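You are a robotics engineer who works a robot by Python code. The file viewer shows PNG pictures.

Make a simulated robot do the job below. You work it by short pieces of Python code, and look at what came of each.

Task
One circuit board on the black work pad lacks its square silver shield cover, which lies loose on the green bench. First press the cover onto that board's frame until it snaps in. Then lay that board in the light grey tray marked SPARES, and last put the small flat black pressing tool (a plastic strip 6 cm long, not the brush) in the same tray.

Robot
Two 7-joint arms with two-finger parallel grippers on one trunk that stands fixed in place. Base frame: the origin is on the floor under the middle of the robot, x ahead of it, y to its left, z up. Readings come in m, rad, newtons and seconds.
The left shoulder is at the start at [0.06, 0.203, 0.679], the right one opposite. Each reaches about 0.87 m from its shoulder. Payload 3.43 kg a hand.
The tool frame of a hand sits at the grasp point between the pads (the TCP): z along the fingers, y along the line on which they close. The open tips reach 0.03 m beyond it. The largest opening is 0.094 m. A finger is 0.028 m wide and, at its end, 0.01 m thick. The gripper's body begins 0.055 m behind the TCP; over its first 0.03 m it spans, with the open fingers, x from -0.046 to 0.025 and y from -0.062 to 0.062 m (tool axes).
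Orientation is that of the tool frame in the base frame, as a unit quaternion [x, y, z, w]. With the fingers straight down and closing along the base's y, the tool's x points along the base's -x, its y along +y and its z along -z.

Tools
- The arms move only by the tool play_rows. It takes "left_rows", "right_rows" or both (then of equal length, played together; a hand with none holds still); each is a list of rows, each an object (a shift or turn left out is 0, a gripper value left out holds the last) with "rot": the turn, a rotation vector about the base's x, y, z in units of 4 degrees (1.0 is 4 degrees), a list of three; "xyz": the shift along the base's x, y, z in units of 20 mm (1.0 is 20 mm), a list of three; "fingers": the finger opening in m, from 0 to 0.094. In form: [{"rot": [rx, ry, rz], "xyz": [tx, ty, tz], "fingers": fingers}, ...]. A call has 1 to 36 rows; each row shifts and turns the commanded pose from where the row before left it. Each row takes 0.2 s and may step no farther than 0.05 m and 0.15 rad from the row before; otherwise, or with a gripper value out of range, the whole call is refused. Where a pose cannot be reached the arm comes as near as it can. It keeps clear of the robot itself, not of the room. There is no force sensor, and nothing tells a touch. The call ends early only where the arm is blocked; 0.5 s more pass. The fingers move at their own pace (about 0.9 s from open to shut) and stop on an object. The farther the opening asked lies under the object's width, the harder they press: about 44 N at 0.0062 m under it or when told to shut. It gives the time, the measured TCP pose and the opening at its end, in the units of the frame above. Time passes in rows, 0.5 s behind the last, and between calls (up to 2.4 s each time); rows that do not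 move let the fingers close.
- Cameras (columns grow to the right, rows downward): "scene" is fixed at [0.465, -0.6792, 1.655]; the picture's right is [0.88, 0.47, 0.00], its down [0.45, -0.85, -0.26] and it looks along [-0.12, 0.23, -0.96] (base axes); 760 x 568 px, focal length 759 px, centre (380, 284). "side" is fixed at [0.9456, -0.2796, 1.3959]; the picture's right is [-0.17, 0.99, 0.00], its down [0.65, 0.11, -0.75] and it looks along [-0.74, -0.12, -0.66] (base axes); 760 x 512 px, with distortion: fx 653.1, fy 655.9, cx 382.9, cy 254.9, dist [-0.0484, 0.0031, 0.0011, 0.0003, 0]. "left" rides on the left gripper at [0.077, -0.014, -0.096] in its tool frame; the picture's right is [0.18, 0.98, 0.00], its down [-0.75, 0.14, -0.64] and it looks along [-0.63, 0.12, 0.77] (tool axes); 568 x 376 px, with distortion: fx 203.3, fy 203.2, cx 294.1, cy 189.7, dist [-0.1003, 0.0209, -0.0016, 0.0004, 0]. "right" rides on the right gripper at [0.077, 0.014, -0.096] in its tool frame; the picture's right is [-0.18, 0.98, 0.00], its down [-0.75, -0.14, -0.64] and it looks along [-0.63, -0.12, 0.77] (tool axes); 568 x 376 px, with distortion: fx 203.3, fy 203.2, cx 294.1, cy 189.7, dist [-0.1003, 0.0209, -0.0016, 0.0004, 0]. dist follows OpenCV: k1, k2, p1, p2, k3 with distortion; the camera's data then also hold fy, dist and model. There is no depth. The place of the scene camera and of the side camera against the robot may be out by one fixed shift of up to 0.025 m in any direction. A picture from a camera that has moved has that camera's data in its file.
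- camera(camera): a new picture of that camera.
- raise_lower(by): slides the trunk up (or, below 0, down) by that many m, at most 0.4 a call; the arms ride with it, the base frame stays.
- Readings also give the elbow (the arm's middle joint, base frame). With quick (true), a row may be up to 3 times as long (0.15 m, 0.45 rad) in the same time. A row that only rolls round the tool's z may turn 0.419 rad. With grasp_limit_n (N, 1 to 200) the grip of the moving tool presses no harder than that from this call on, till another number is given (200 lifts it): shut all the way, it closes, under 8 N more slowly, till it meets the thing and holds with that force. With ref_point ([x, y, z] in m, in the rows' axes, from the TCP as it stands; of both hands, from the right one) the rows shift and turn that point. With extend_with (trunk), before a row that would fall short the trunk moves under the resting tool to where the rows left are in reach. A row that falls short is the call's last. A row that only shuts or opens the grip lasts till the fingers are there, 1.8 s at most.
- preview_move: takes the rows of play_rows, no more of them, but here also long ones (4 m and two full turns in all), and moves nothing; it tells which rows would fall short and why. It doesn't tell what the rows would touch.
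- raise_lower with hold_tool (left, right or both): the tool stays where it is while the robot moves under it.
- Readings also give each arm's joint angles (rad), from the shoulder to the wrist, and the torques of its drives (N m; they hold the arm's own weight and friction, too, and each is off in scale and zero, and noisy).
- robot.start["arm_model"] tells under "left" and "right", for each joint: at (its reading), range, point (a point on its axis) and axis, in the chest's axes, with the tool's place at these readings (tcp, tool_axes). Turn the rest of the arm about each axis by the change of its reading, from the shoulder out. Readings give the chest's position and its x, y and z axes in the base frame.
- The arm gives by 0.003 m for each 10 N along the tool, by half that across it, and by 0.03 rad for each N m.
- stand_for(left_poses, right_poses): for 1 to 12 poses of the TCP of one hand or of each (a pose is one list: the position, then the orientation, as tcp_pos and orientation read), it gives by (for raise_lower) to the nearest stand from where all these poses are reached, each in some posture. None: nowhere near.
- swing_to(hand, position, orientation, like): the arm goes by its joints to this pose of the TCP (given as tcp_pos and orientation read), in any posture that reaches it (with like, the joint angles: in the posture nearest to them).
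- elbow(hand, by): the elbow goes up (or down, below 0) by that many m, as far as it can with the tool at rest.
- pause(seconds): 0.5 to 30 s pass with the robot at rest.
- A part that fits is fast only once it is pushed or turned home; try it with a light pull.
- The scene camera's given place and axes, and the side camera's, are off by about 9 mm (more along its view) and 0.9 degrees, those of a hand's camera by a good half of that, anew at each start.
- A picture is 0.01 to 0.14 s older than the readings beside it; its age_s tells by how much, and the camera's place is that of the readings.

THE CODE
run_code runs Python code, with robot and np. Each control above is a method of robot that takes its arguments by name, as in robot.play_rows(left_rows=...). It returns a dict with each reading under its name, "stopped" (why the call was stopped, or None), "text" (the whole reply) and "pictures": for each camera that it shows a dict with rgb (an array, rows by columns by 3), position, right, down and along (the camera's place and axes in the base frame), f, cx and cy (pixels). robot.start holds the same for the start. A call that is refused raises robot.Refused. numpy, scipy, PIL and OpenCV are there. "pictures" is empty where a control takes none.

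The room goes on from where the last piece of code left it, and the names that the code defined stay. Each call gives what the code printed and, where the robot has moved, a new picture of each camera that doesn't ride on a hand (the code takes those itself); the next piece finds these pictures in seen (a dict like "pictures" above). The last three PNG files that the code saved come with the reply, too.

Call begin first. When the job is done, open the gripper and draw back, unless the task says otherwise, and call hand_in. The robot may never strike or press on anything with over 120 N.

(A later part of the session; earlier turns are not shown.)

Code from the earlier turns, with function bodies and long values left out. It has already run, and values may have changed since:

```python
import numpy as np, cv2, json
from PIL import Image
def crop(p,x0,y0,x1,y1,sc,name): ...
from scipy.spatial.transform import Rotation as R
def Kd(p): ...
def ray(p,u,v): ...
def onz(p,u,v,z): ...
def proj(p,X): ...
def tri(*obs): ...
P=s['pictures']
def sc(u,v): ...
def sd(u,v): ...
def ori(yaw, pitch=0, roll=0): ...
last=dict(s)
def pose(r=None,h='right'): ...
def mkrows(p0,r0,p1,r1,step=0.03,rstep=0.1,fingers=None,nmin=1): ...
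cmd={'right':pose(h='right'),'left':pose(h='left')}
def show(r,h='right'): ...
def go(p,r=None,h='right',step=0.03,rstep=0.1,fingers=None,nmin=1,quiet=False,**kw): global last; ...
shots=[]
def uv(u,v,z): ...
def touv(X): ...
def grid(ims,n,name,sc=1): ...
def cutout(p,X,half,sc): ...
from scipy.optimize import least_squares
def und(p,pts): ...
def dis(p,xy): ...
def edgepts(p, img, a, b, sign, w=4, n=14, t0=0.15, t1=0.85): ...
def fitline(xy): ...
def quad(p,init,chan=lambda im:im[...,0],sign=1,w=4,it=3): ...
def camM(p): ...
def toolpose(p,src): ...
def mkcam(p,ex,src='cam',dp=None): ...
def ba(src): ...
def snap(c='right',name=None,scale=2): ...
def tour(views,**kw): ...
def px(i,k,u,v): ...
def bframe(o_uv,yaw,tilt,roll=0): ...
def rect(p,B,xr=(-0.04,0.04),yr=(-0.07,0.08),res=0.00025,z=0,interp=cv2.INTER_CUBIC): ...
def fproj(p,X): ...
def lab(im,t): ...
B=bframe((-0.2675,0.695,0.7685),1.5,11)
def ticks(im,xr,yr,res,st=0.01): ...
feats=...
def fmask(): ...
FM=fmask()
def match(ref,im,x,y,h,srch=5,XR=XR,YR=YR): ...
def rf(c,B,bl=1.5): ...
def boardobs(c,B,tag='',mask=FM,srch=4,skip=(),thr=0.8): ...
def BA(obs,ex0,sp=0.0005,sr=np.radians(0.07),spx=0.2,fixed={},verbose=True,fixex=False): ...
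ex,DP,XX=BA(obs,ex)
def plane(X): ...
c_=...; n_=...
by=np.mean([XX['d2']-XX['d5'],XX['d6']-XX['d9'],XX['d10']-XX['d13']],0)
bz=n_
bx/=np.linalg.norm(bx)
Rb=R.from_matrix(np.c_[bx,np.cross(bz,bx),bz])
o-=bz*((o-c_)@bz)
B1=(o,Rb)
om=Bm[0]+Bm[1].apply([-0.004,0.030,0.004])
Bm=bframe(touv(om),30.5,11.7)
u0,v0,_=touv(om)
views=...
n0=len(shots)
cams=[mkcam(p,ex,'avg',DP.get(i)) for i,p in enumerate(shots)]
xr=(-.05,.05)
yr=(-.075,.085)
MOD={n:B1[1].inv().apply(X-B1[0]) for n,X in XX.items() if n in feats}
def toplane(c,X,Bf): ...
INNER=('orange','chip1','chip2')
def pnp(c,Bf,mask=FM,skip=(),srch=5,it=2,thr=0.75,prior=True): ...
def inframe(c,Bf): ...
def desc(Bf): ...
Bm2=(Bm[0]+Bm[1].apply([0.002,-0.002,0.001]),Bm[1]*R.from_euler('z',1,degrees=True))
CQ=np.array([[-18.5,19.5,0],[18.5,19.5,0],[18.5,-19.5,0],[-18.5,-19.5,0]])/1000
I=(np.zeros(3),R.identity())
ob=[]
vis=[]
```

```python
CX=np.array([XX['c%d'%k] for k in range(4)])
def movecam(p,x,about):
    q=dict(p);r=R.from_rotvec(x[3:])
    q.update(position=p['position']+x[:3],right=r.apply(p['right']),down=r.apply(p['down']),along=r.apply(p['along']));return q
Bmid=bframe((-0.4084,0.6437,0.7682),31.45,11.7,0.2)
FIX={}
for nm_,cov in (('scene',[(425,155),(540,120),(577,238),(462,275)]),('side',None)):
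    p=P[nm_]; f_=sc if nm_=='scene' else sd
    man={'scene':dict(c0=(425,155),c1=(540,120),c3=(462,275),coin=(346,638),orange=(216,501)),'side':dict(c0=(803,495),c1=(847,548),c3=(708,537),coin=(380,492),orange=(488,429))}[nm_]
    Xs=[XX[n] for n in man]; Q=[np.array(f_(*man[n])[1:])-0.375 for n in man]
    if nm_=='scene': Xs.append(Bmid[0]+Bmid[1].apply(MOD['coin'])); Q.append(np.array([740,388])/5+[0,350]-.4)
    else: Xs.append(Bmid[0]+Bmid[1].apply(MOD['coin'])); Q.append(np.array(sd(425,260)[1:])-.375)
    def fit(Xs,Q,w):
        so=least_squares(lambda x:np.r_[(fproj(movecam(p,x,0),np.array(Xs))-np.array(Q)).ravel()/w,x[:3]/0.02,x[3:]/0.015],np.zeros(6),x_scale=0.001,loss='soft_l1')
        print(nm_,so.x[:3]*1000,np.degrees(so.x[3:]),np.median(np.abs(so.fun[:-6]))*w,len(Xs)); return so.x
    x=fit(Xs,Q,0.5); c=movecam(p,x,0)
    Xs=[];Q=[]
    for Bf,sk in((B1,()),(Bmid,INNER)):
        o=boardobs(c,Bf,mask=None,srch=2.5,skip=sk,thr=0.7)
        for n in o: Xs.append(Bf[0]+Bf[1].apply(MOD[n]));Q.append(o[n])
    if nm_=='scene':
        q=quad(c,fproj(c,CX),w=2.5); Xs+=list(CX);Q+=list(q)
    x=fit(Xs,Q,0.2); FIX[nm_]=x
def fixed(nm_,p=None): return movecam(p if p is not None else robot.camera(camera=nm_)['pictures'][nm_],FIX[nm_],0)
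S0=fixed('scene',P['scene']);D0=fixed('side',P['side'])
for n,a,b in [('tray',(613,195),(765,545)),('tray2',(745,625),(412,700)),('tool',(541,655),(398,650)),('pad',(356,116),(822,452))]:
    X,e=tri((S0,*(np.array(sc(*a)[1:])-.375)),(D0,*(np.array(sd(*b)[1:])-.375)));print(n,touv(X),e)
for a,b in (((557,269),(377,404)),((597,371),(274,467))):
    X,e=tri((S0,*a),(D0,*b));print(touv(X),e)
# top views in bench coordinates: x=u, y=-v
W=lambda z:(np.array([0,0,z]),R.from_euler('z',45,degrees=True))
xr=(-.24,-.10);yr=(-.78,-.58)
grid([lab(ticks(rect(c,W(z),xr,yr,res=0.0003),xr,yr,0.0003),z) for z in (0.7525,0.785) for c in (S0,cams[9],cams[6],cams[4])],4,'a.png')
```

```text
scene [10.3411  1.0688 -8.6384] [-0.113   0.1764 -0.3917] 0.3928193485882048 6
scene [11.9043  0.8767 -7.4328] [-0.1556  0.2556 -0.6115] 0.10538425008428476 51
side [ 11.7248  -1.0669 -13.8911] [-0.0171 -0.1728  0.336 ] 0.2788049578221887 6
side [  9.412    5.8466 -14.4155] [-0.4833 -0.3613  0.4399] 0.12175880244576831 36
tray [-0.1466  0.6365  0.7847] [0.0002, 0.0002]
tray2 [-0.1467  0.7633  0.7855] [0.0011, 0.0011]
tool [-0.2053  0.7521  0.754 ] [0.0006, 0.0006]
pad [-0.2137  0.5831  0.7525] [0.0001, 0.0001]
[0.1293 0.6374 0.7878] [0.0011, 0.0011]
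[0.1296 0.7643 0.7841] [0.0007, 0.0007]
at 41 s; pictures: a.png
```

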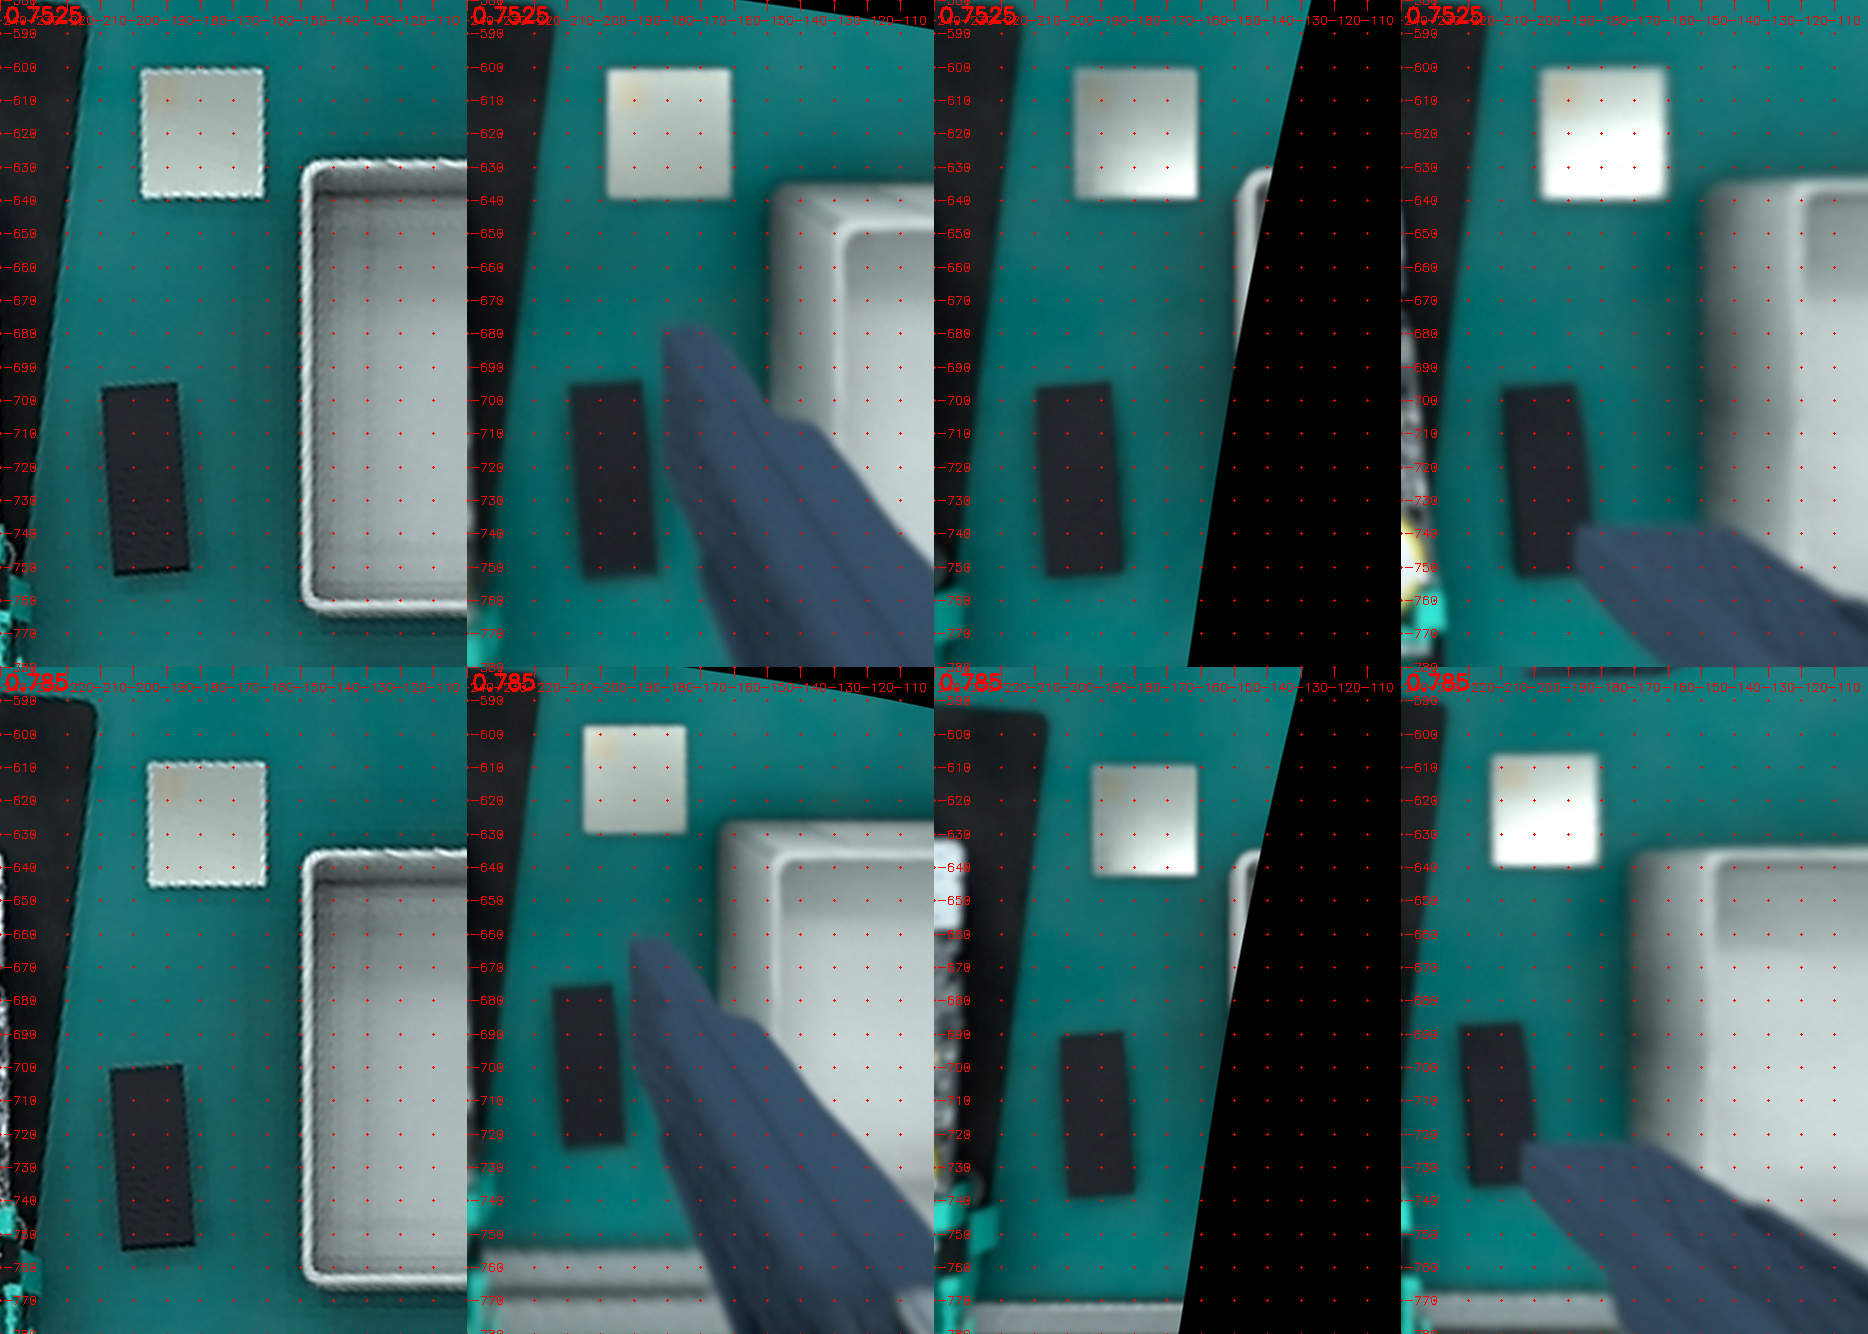

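```python
go(uv(-0.1795,0.617,0.845),ori(-45),rstep=0.12)
go(uv(-0.1795,0.617,0.825),fingers=0.046,nmin=4)
def hand(name=None,scale=2):
    p=snap('right',name,scale); return mkcam(p,ex,'avg')
def coverfit(c,Cf,w=3):
    q=quad(c,fproj(c,Cf[0]+Cf[1].apply(CQ)),w=w); return q
c=hand('a.png',3)
q=quad(c,fproj(c,CX)); print(touv(np.array([onz(c,*a,0.7526) for a in q])))
d=fixed('side'); 
g,_,_=cutout(d,uv(-0.18,0.62,0.79),60,8); Image.fromarray(g).save('b.png')
```

```text
t 43.0 pos [ 0.3093 -0.5617  0.8426] err_mm [-0.1  1.5 -2.4] rerr [-0.32  0.13 -0.03] gap 0.0938 stop None tq [-1.24, -12.63, 2.09, -6.64, 0.0, 0.07, 0.02]
t 44.1 pos [ 0.3094 -0.5613  0.8262] err_mm [0.  1.9 1.2] rerr [-0.11  0.04 -0.18] gap 0.0464 stop None tq [-1.67, -13.14, 2.43, -6.48, 0.02, -0.02, 0.07]
[[-0.197   0.6002  0.7526]
 [-0.1599  0.6004  0.7526]
 [-0.1599  0.6396  0.7526]
 [-0.1969  0.6396  0.7526]]
at 44 s; pictures: scene, side, a.png, b.png
```

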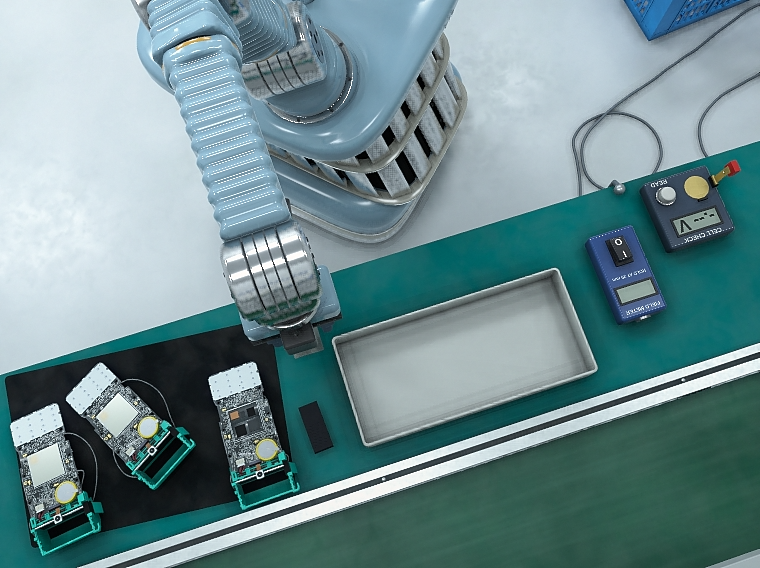

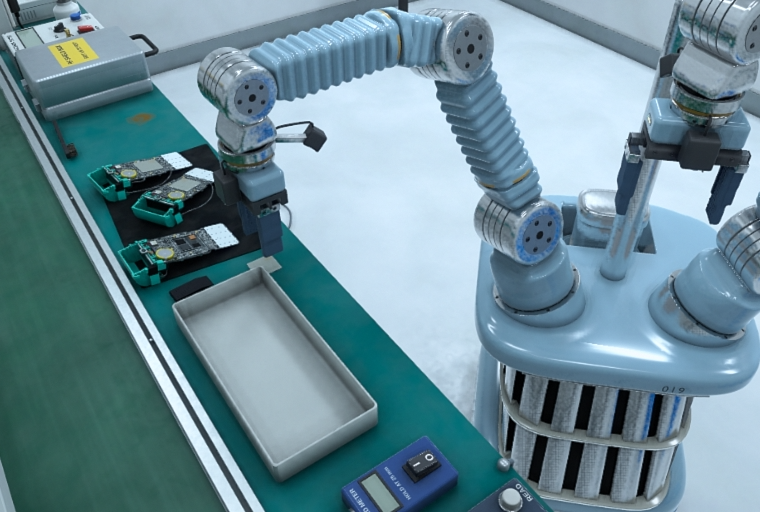

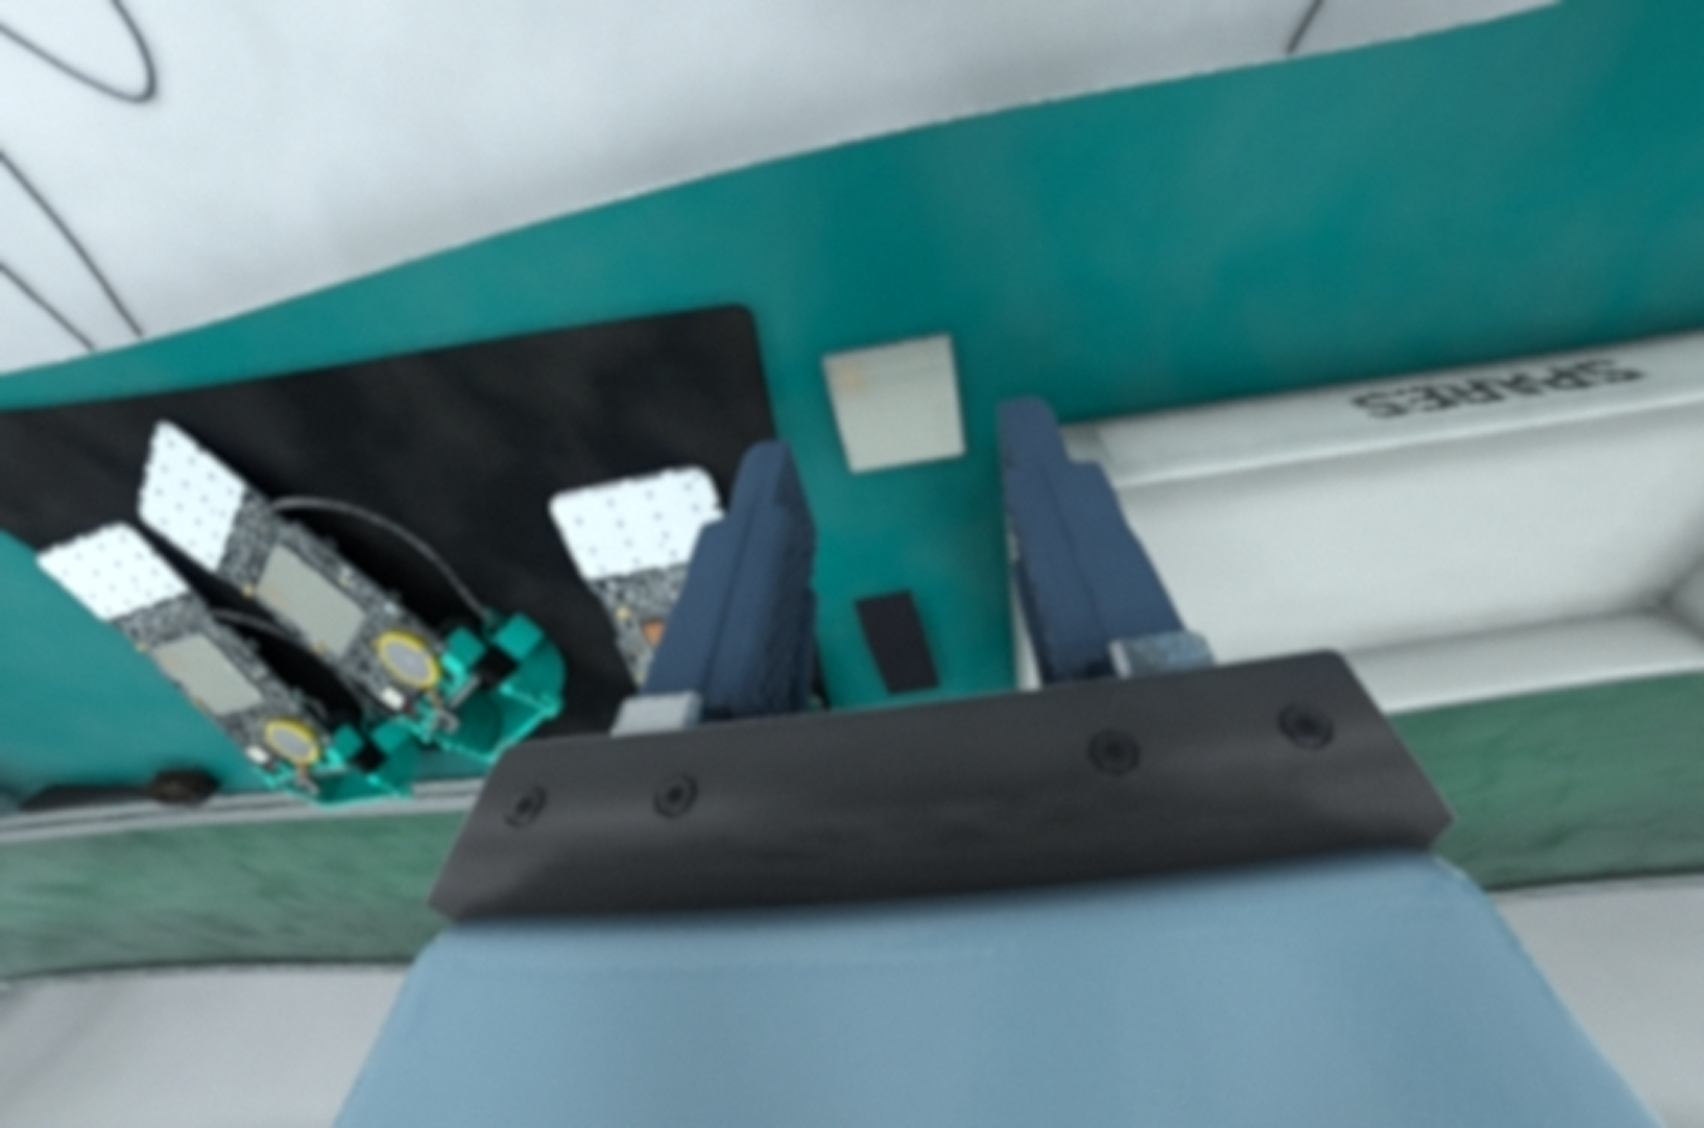

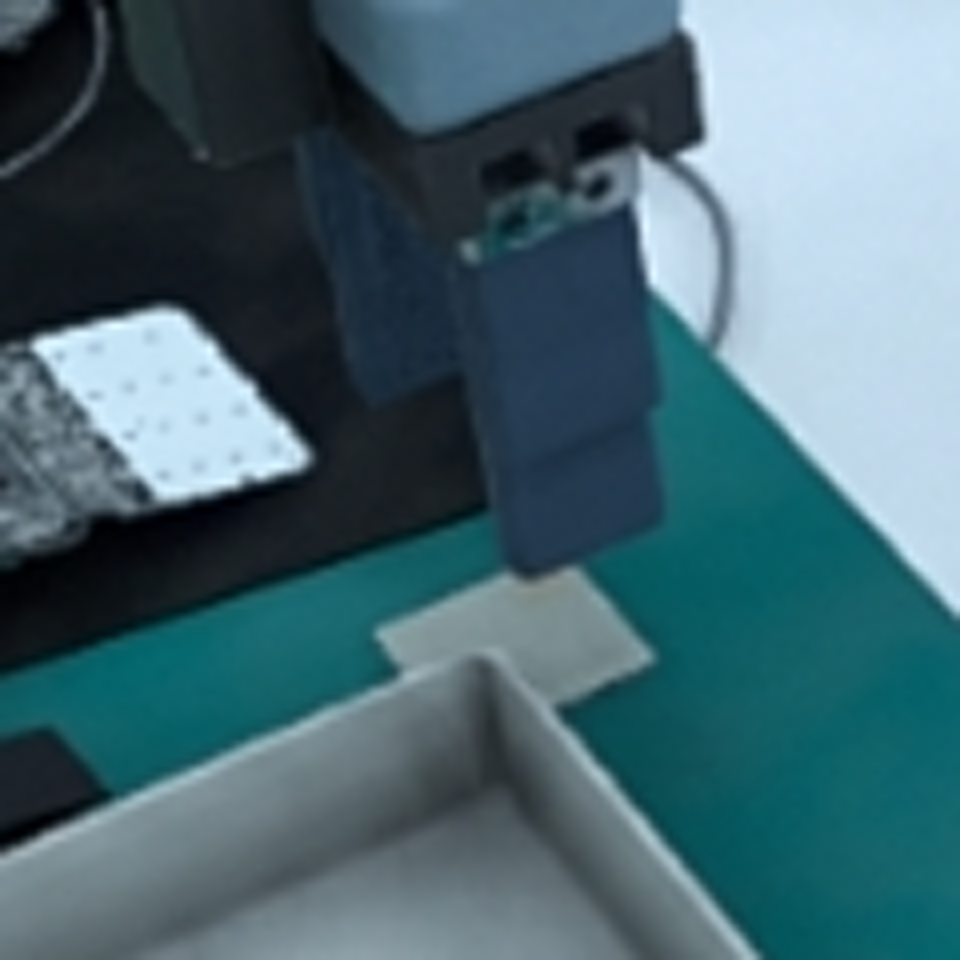

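```python
def gmask(gap):
    # gripper silhouette in the hand picture for a given opening
    m=np.zeros((376,568),np.uint8); ct=dict(shots[-1]); ct['tcp']=I; ct=mkcam(ct,ex,'tcp')
    for sg in(-1,1):
        for (z0,z1,t) in((0.03,0.0,0.011),(0.008,-0.05,0.019)):
            pts=np.array([[x,sg*(gap/2+y),z] for x in(-.015,.015) for y in(-.001,t) for z in(z0+.001,z1)])
            cv2.fillConvexPoly(m,cv2.convexHull(fproj(ct,pts).round().astype(np.int32)),1)
    cv2.fillPoly(m,[np.array([(160,243),(450,211),(490,270),(568,376),(100,376),(140,300)])],1)
    return m
def locate(c,cover=True,boards=((B1,()),(Bmid,INNER))):
    p=shots[-1]; Xs=[];Q=[];w=[]; m=gmask(last['right_finger_gap'])
    for Bf,sk in boards:
        o=boardobs(c,Bf,mask=m,srch=3,skip=sk,thr=0.75)
        for n in o: Xs.append(Bf[0]+Bf[1].apply(MOD[n]));Q.append(o[n]);w.append(0.15 if Bf is B1 else 0.3)
    if cover:
        q=quad(c,fproj(c,CX),w=3); Xs+=list(CX);Q+=list(q);w+=[0.15]*4
    Xs=np.array(Xs);Q=np.array(Q);w=np.array(w)[:,None]
    so=least_squares(lambda x:np.r_[((fproj(mkcam(p,ex,'avg',x),Xs)-Q)/w).ravel(),x[:3]/0.0006,x[3:]/np.radians(0.06)],np.zeros(6),x_scale=0.001,loss='soft_l1')
    t,r=toolpose(p,'avg'); T=(t+so.x[:3],R.from_rotvec(so.x[3:])*r); p['T']=T
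    print('  cmd',(touv(cmd['right'][0])*1000).round(1),'read',(touv(t)*1000).round(1),'vis',(touv(T[0])*1000).round(1),'rot',np.degrees(touv((T[1]*cmd['right'][1].inv()).as_rotvec())).round(2),'n',len(Xs),'tq',last['right_joint torques'][:4],'gap',last['right_finger_gap'])
    return T,mkcam(p,ex,'avg',so.x)
T,c=locate(c)
for z in (0.805,0.792,0.786):
    go(uv(-0.1803,0.6175,z),nmin=3,quiet=True); T,c=locate(hand())
hand('a.png',3)
g,_,_=cutout(fixed('side'),uv(-0.18,0.62,0.77),60,8); Image.fromarray(g).save('b.png')
```

```text
cmd [-179.5  617.   825. ] read [-177.1  615.4  826.2] vis [-178.1  615.6  825.8] rot [ 0.04 -0.13 -0.18] n 33 tq [-1.67, -13.14, 2.43, -6.48] gap 0.0464
  cmd [-180.3  617.5  805. ] read [-177.9  616.8  806.1] vis [-178.4  616.4  806.3] rot [ 0.11 -0.14 -0.17] n 28 tq [-1.17, -13.02, 2.13, -6.88] gap 0.0464
  cmd [-180.3  617.5  792. ] read [-178.5  617.5  794. ] vis [-178.8  616.8  793.2] rot [ 0.04 -0.16 -0.21] n 27 tq [-1.49, -12.74, 2.25, -6.6] gap 0.0464
  cmd [-180.3  617.5  786. ] read [-177.4  615.3  786.9] vis [-177.6  615.9  786.3] rot [ 0.03 -0.16 -0.2 ] n 26 tq [-1.32, -12.39, 2.07, -6.59] gap 0.0464
at 47 s; pictures: scene, side, a.png, b.png
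```

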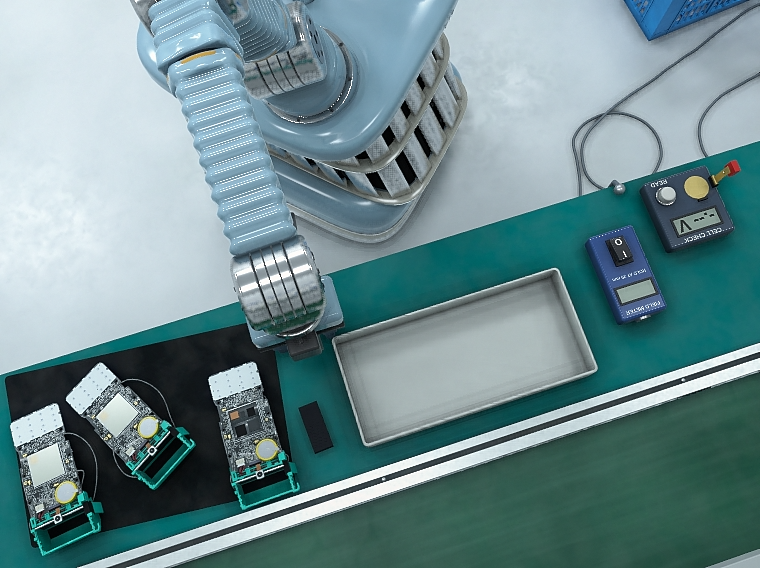

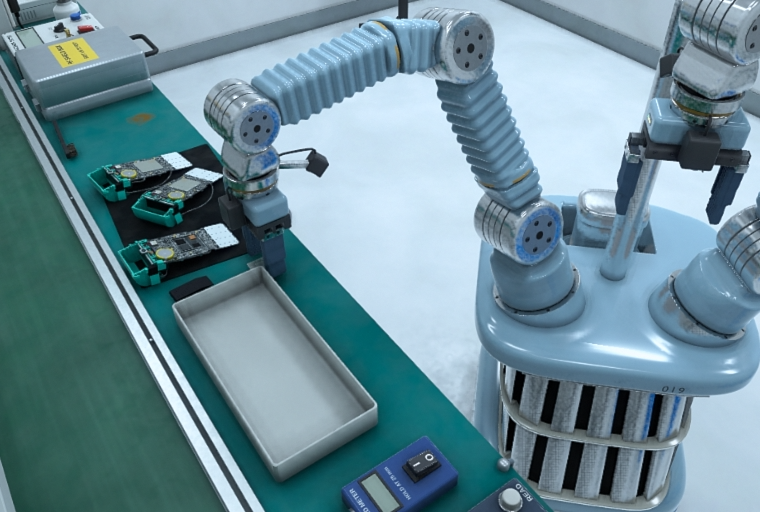

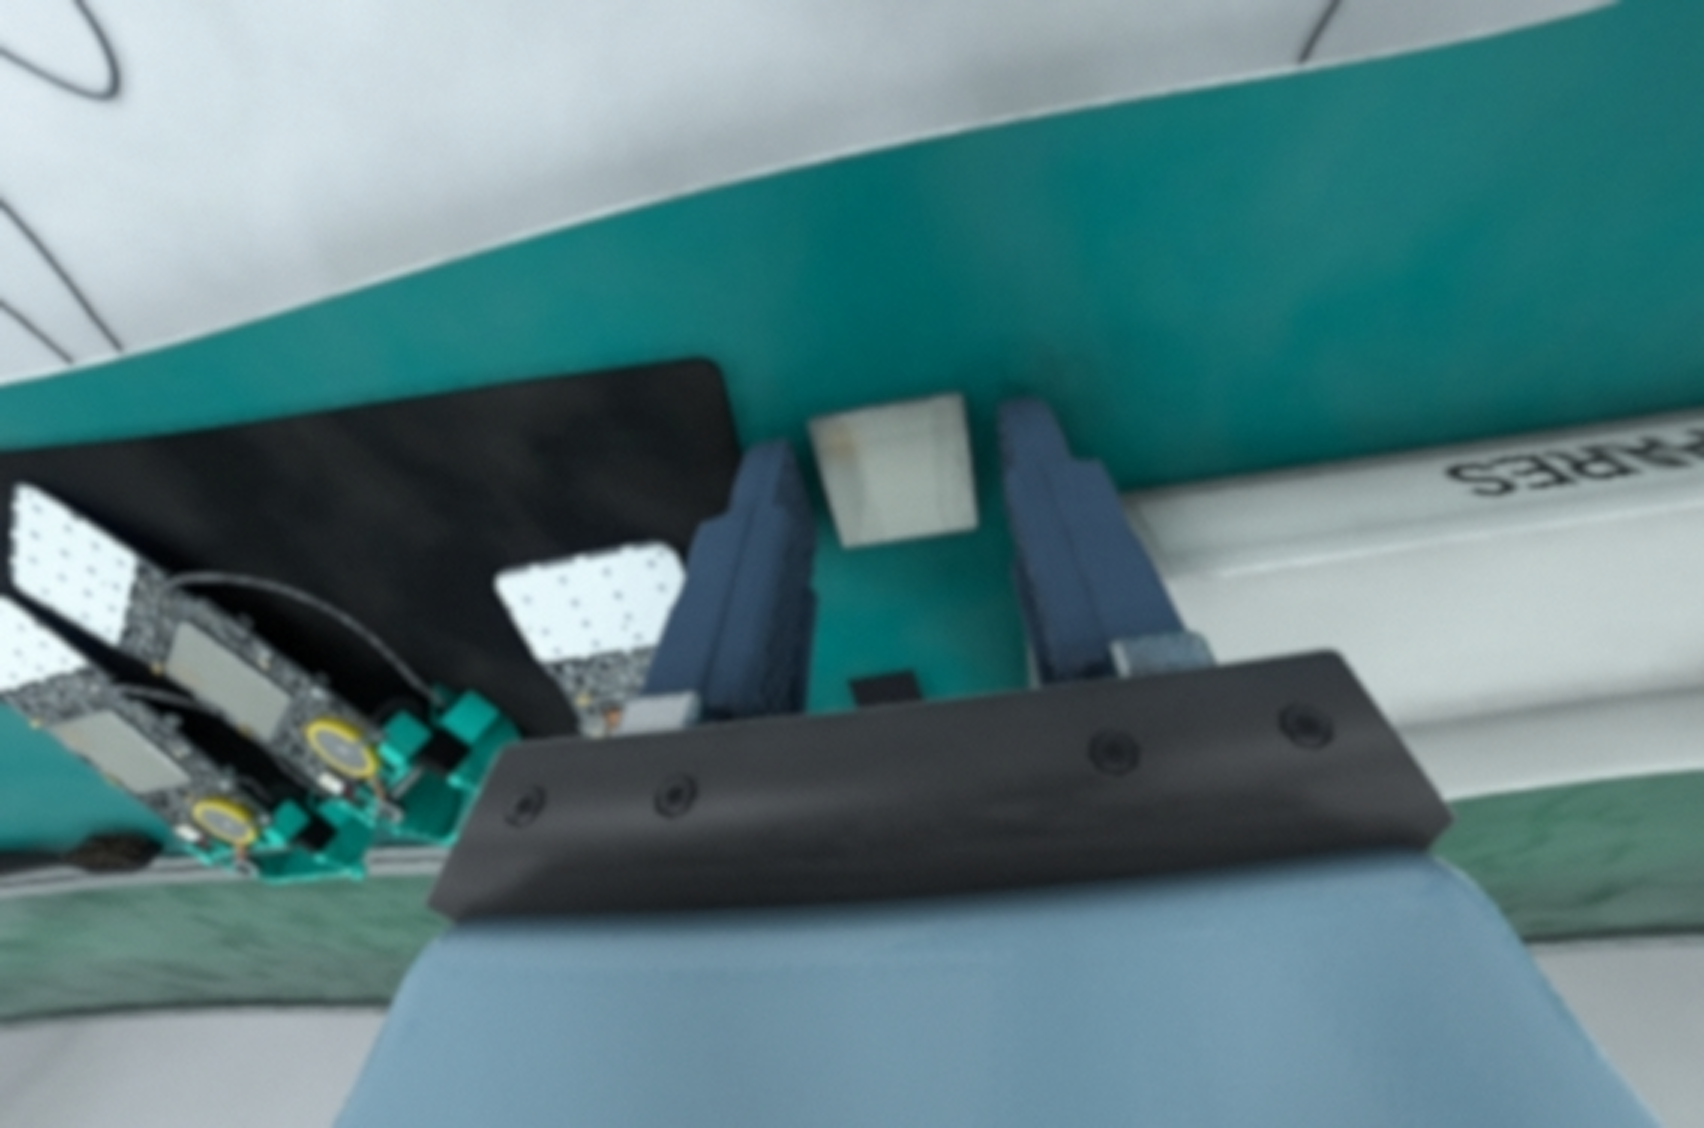

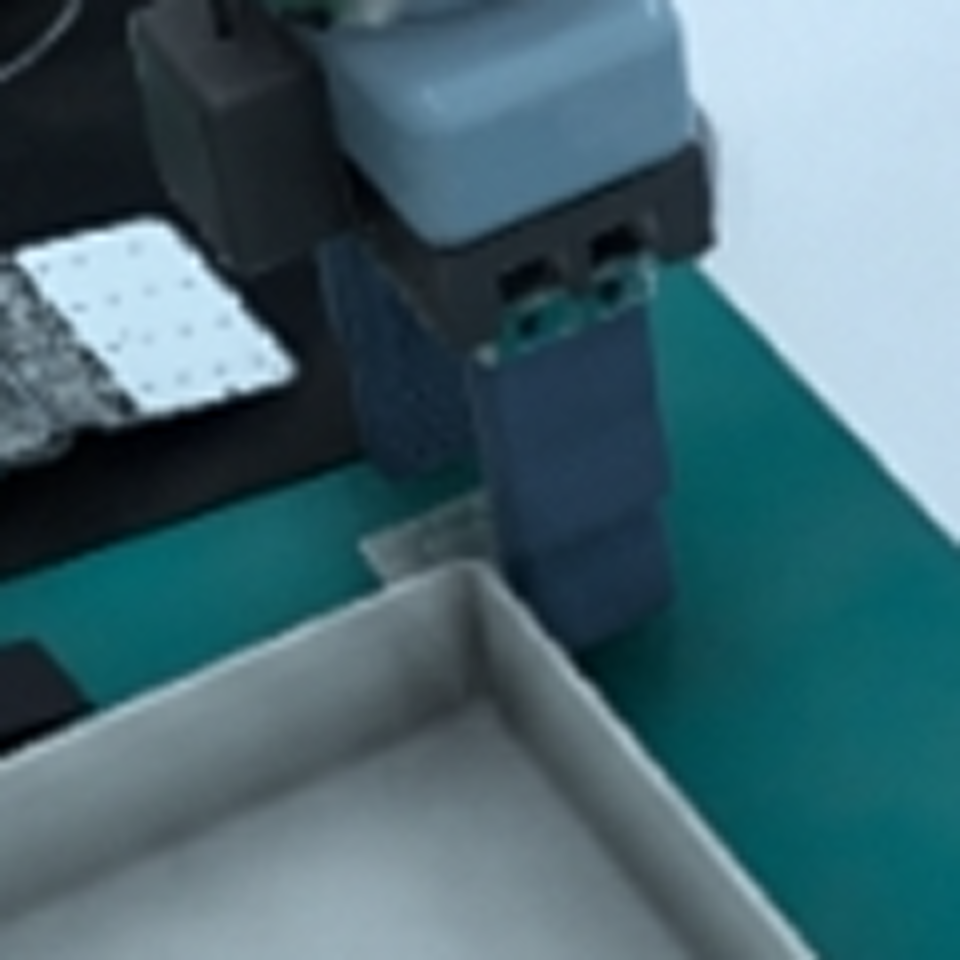

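```python
for z in (0.784,0.783,0.782,0.781,0.780,0.779):
    go(uv(-0.1815,0.6185,z),ori(-44.9),nmin=2,quiet=True); T,c=locate(hand())
```

```text
cmd [-181.5  618.5  784. ] read [-178.7  618.6  785. ] vis [-179.2  617.8  784.5] rot [ 0.05 -0.14 -0.32] n 24 tq [-1.12, -12.36, 2.24, -7.15] gap 0.0464
  cmd [-181.5  618.5  783. ] read [-180.4  616.6  784.7] vis [-179.9  616.7  784.1] rot [-0.03 -0.16 -0.31] n 27 tq [-1.55, -12.64, 2.28, -6.43] gap 0.0464
  cmd [-181.5  618.5  782. ] read [-180.4  616.6  784.7] vis [-179.8  616.6  784.1] rot [-0.02 -0.17 -0.29] n 27 tq [-1.4, -12.47, 2.43, -6.82] gap 0.0464
  cmd [-181.5  618.5  781. ] read [-178.9  616.7  782.3] vis [-179.3  617.   782.4] rot [ 0.06 -0.14 -0.3 ] n 24 tq [-1.38, -12.19, 2.31, -6.5] gap 0.0464
  cmd [-181.5  618.5  780. ] read [-179.8  616.8  781.4] vis [-180.   616.8  781.3] rot [ 0.04 -0.15 -0.32] n 24 tq [-1.93, -12.12, 2.82, -7.03] gap 0.0464
  cmd [-181.5  618.5  779. ] read [-179.4  616.8  780.3] vis [-179.3  617.1  780.1] rot [ 0.07 -0.14 -0.32] n 23 tq [-1.73, -11.96, 2.23, -6.03] gap 0.0464
at 51 s; pictures: scene, side
```

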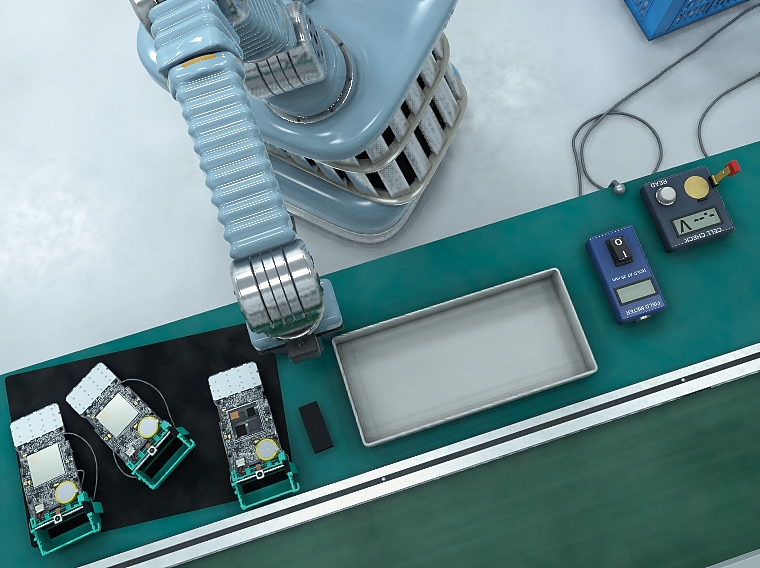

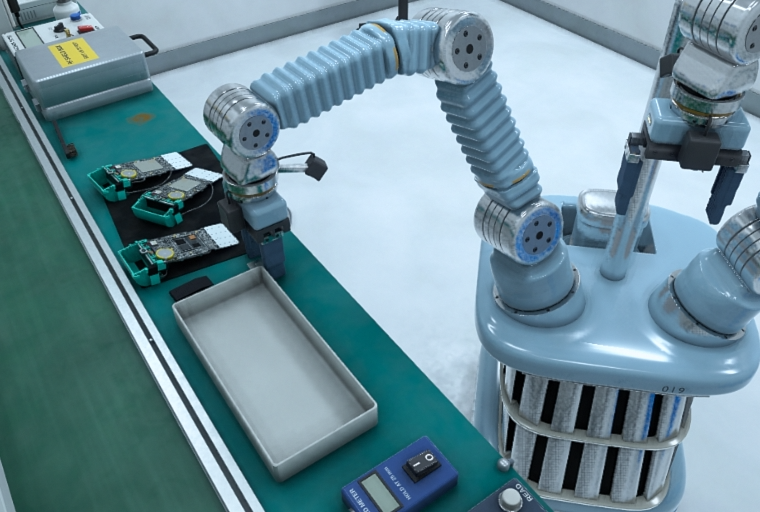

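```python
for z in (0.778,0.777,0.776):
    go(uv(-0.1815,0.6185,z),ori(-44.8),nmin=2,quiet=True); T,c=locate(hand())
    if T[0][2]-z>0.0028: break
crop(c,240,100,360,200,8,'a.png')
```

```text
cmd [-181.5  618.5  778. ] read [-179.5  616.8  780.3] vis [-179.3  617.1  780. ] rot [ 0.04 -0.1  -0.4 ] n 23 tq [-0.41, -11.97, 1.55, -5.47] gap 0.0464
  cmd [-181.5  618.5  777. ] read [-179.4  617.   780.7] vis [-179.4  617.1  780. ] rot [ 0.01 -0.01 -0.39] n 23 tq [-0.05, -10.39, 0.95, -5.05] gap 0.0464
at 52 s; pictures: scene, side, a.png
```

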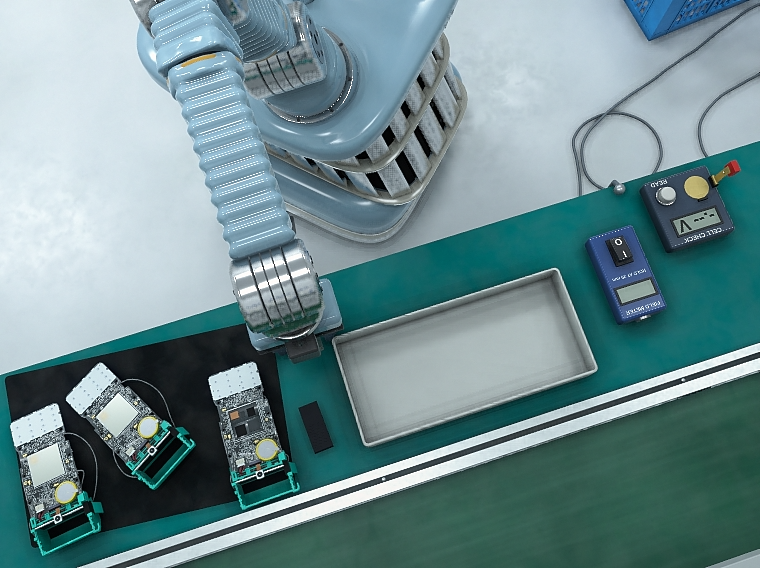

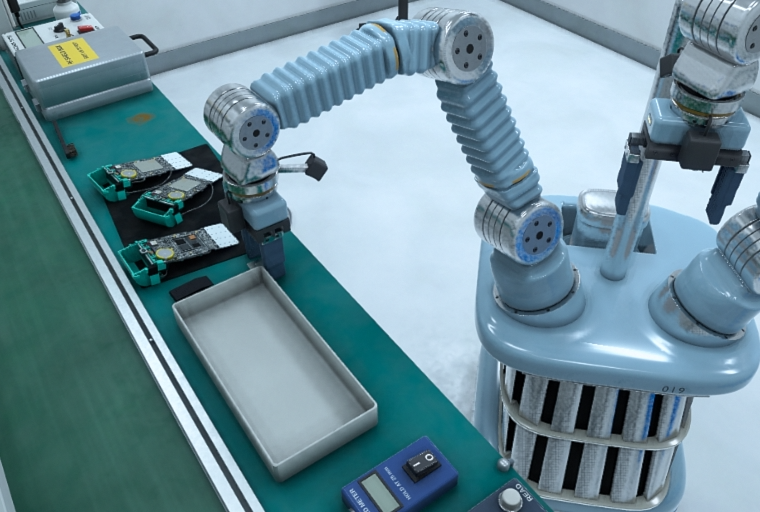

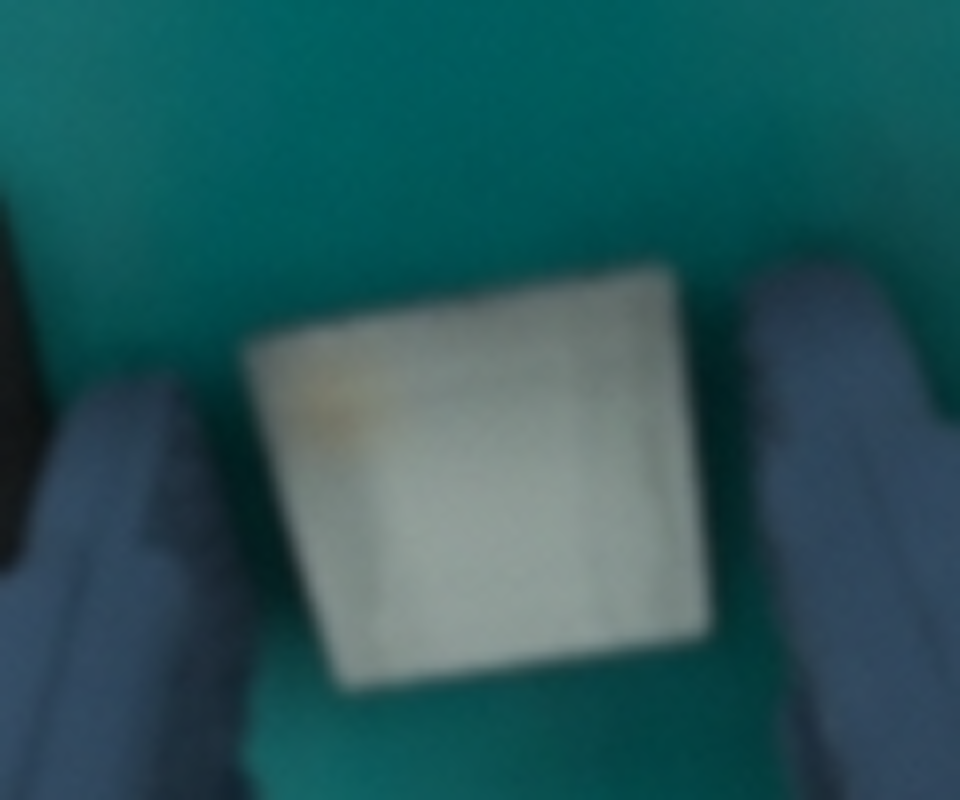

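```python
def toolcam(p):
    q=dict(p);q['tcp']=I;return mkcam(q,ex,'tcp')
CT=np.array([T[1].inv().apply(X-T[0]) for X in CX]); print(CT*1000)
def covertool(p,z=0.0275):
    ct=toolcam(p); q=quad(ct,fproj(ct,CT),w=2.5); X=np.array([onz(ct,*a,z) for a in q])*1000
    print('  cover in tool',X[:,:2].round(2).tolist(),'ctr',X.mean(0).round(2)); return q,X
covertool(shots[-1])
go(uv(-0.1815,0.6185,0.7787),nmin=2,quiet=True); T,c=locate(hand())
def grip(f,n=1,**kw):
    global last
    last=robot.play_rows(right_rows=[{'fingers':f}]*n,**kw); show(last); return last
grip(0.0,3,grasp_limit_n=15)
c=hand(); covertool(shots[-1]); T,c=locate(c,cover=False)
crop(c,240,100,360,200,8,'a.png')
```

```text
[[ 16.5416 -18.8338  27.3215]
 [ 16.7607  18.4061  27.8249]
 [-22.1782  18.4351  26.7717]
 [-22.5511 -18.548   27.4621]]
  cover in tool [[16.56, -18.4], [16.75, 18.28], [-22.33, 18.62], [-22.51, -18.6]] ctr [-2.88 -0.02 27.5 ]
  cmd [-181.5  618.5  778.7] read [-179.1  616.6  780.6] vis [-179.6  617.   780.1] rot [ 0.16 -0.05 -0.44] n 24 tq [-1.89, -12.11, 2.64, -6.77] gap 0.0465
t 54.3 pos [ 0.3087 -0.563   0.7808] err_mm [-0.3  2.7  2.1] rerr [-0.41 -0.08  0.03] gap 0.0359 stop None tq [-1.29, -12.09, 2.4, -6.83, 0.01, 0.03, -0.02]
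  cover in tool [[16.52, -15.27], [16.54, 17.84], [-22.51, 18.1], [-22.63, -19.4]] ctr [-3.02  0.32 27.5 ]
  cmd [-181.5  618.5  778.7] read [-178.7  616.8  781. ] vis [-178.8  616.7  780.5] rot [-0.33 -0.21 -0.01] n 22 tq [-1.29, -12.09, 2.4, -6.83] gap 0.0359
at 54 s; pictures: scene, side, a.png
```

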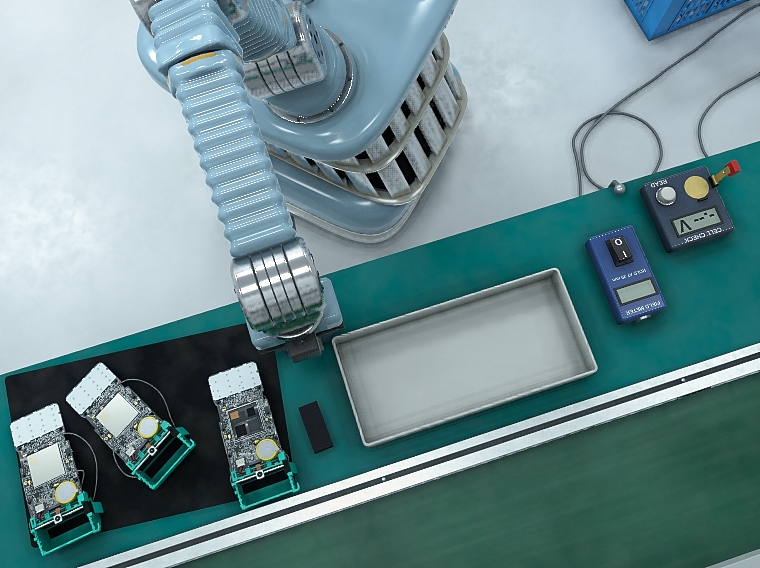

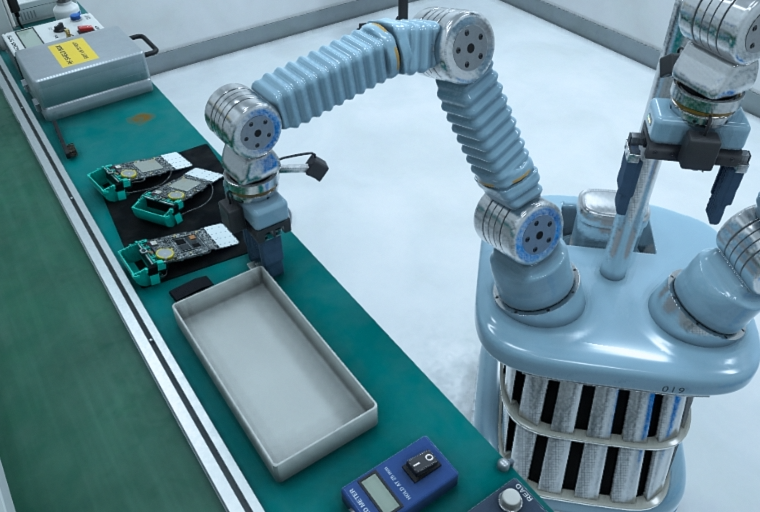

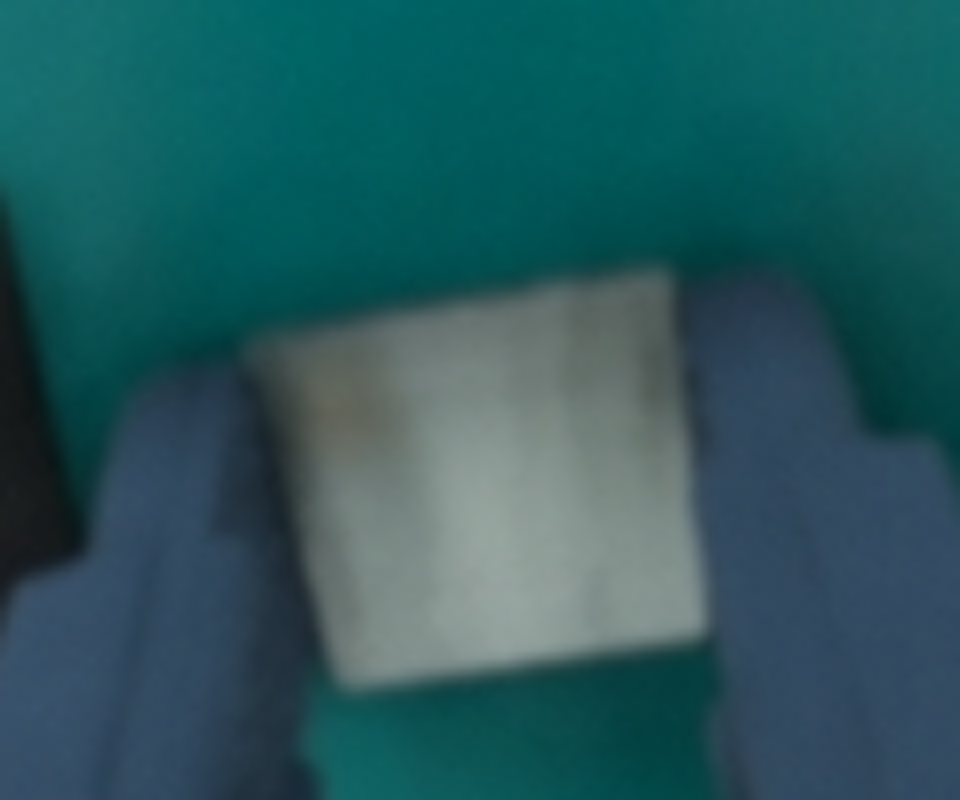

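```python
go(uv(-0.1815,0.6175,0.79),nmin=4); c=hand(); covertool(shots[-1]); a=c['rgb'][100:200,240:360]
go(uv(-0.1815,0.6175,0.83),nmin=4); c=hand(); covertool(shots[-1]); b=c['rgb'][100:200,240:360]
grid([a,b],2,'a.png',7)
g,_,_=cutout(fixed('side'),uv(-0.18,0.62,0.80),50,8); Image.fromarray(g).save('b.png')
```

```text
t 55.4 pos [ 0.3078 -0.5637  0.7914] err_mm [-0.5  1.3  1.4] rerr [-0.41 -0.08  0.03] gap 0.0359 stop None tq [-1.55, -11.87, 2.47, -6.97, -0.03, 0.08, 0.04]
  cover in tool [[16.78, -14.07], [16.94, 17.88], [-22.58, 18.09], [-22.63, -20.01]] ctr [-2.87  0.47 27.5 ]
t 56.8 pos [ 0.3094 -0.5625  0.8305] err_mm [1.1 2.5 0.5] rerr [-0.41 -0.08  0.03] gap 0.0359 stop None tq [-1.18, -12.06, 2.13, -6.48, -0.02, -0.02, -0.01]
  cover in tool [[16.75, -14.1], [17.29, 17.09], [-22.35, 18.32], [-22.85, -20.09]] ctr [-2.79  0.3  27.5 ]
at 57 s; pictures: scene, side, a.png, b.png
```

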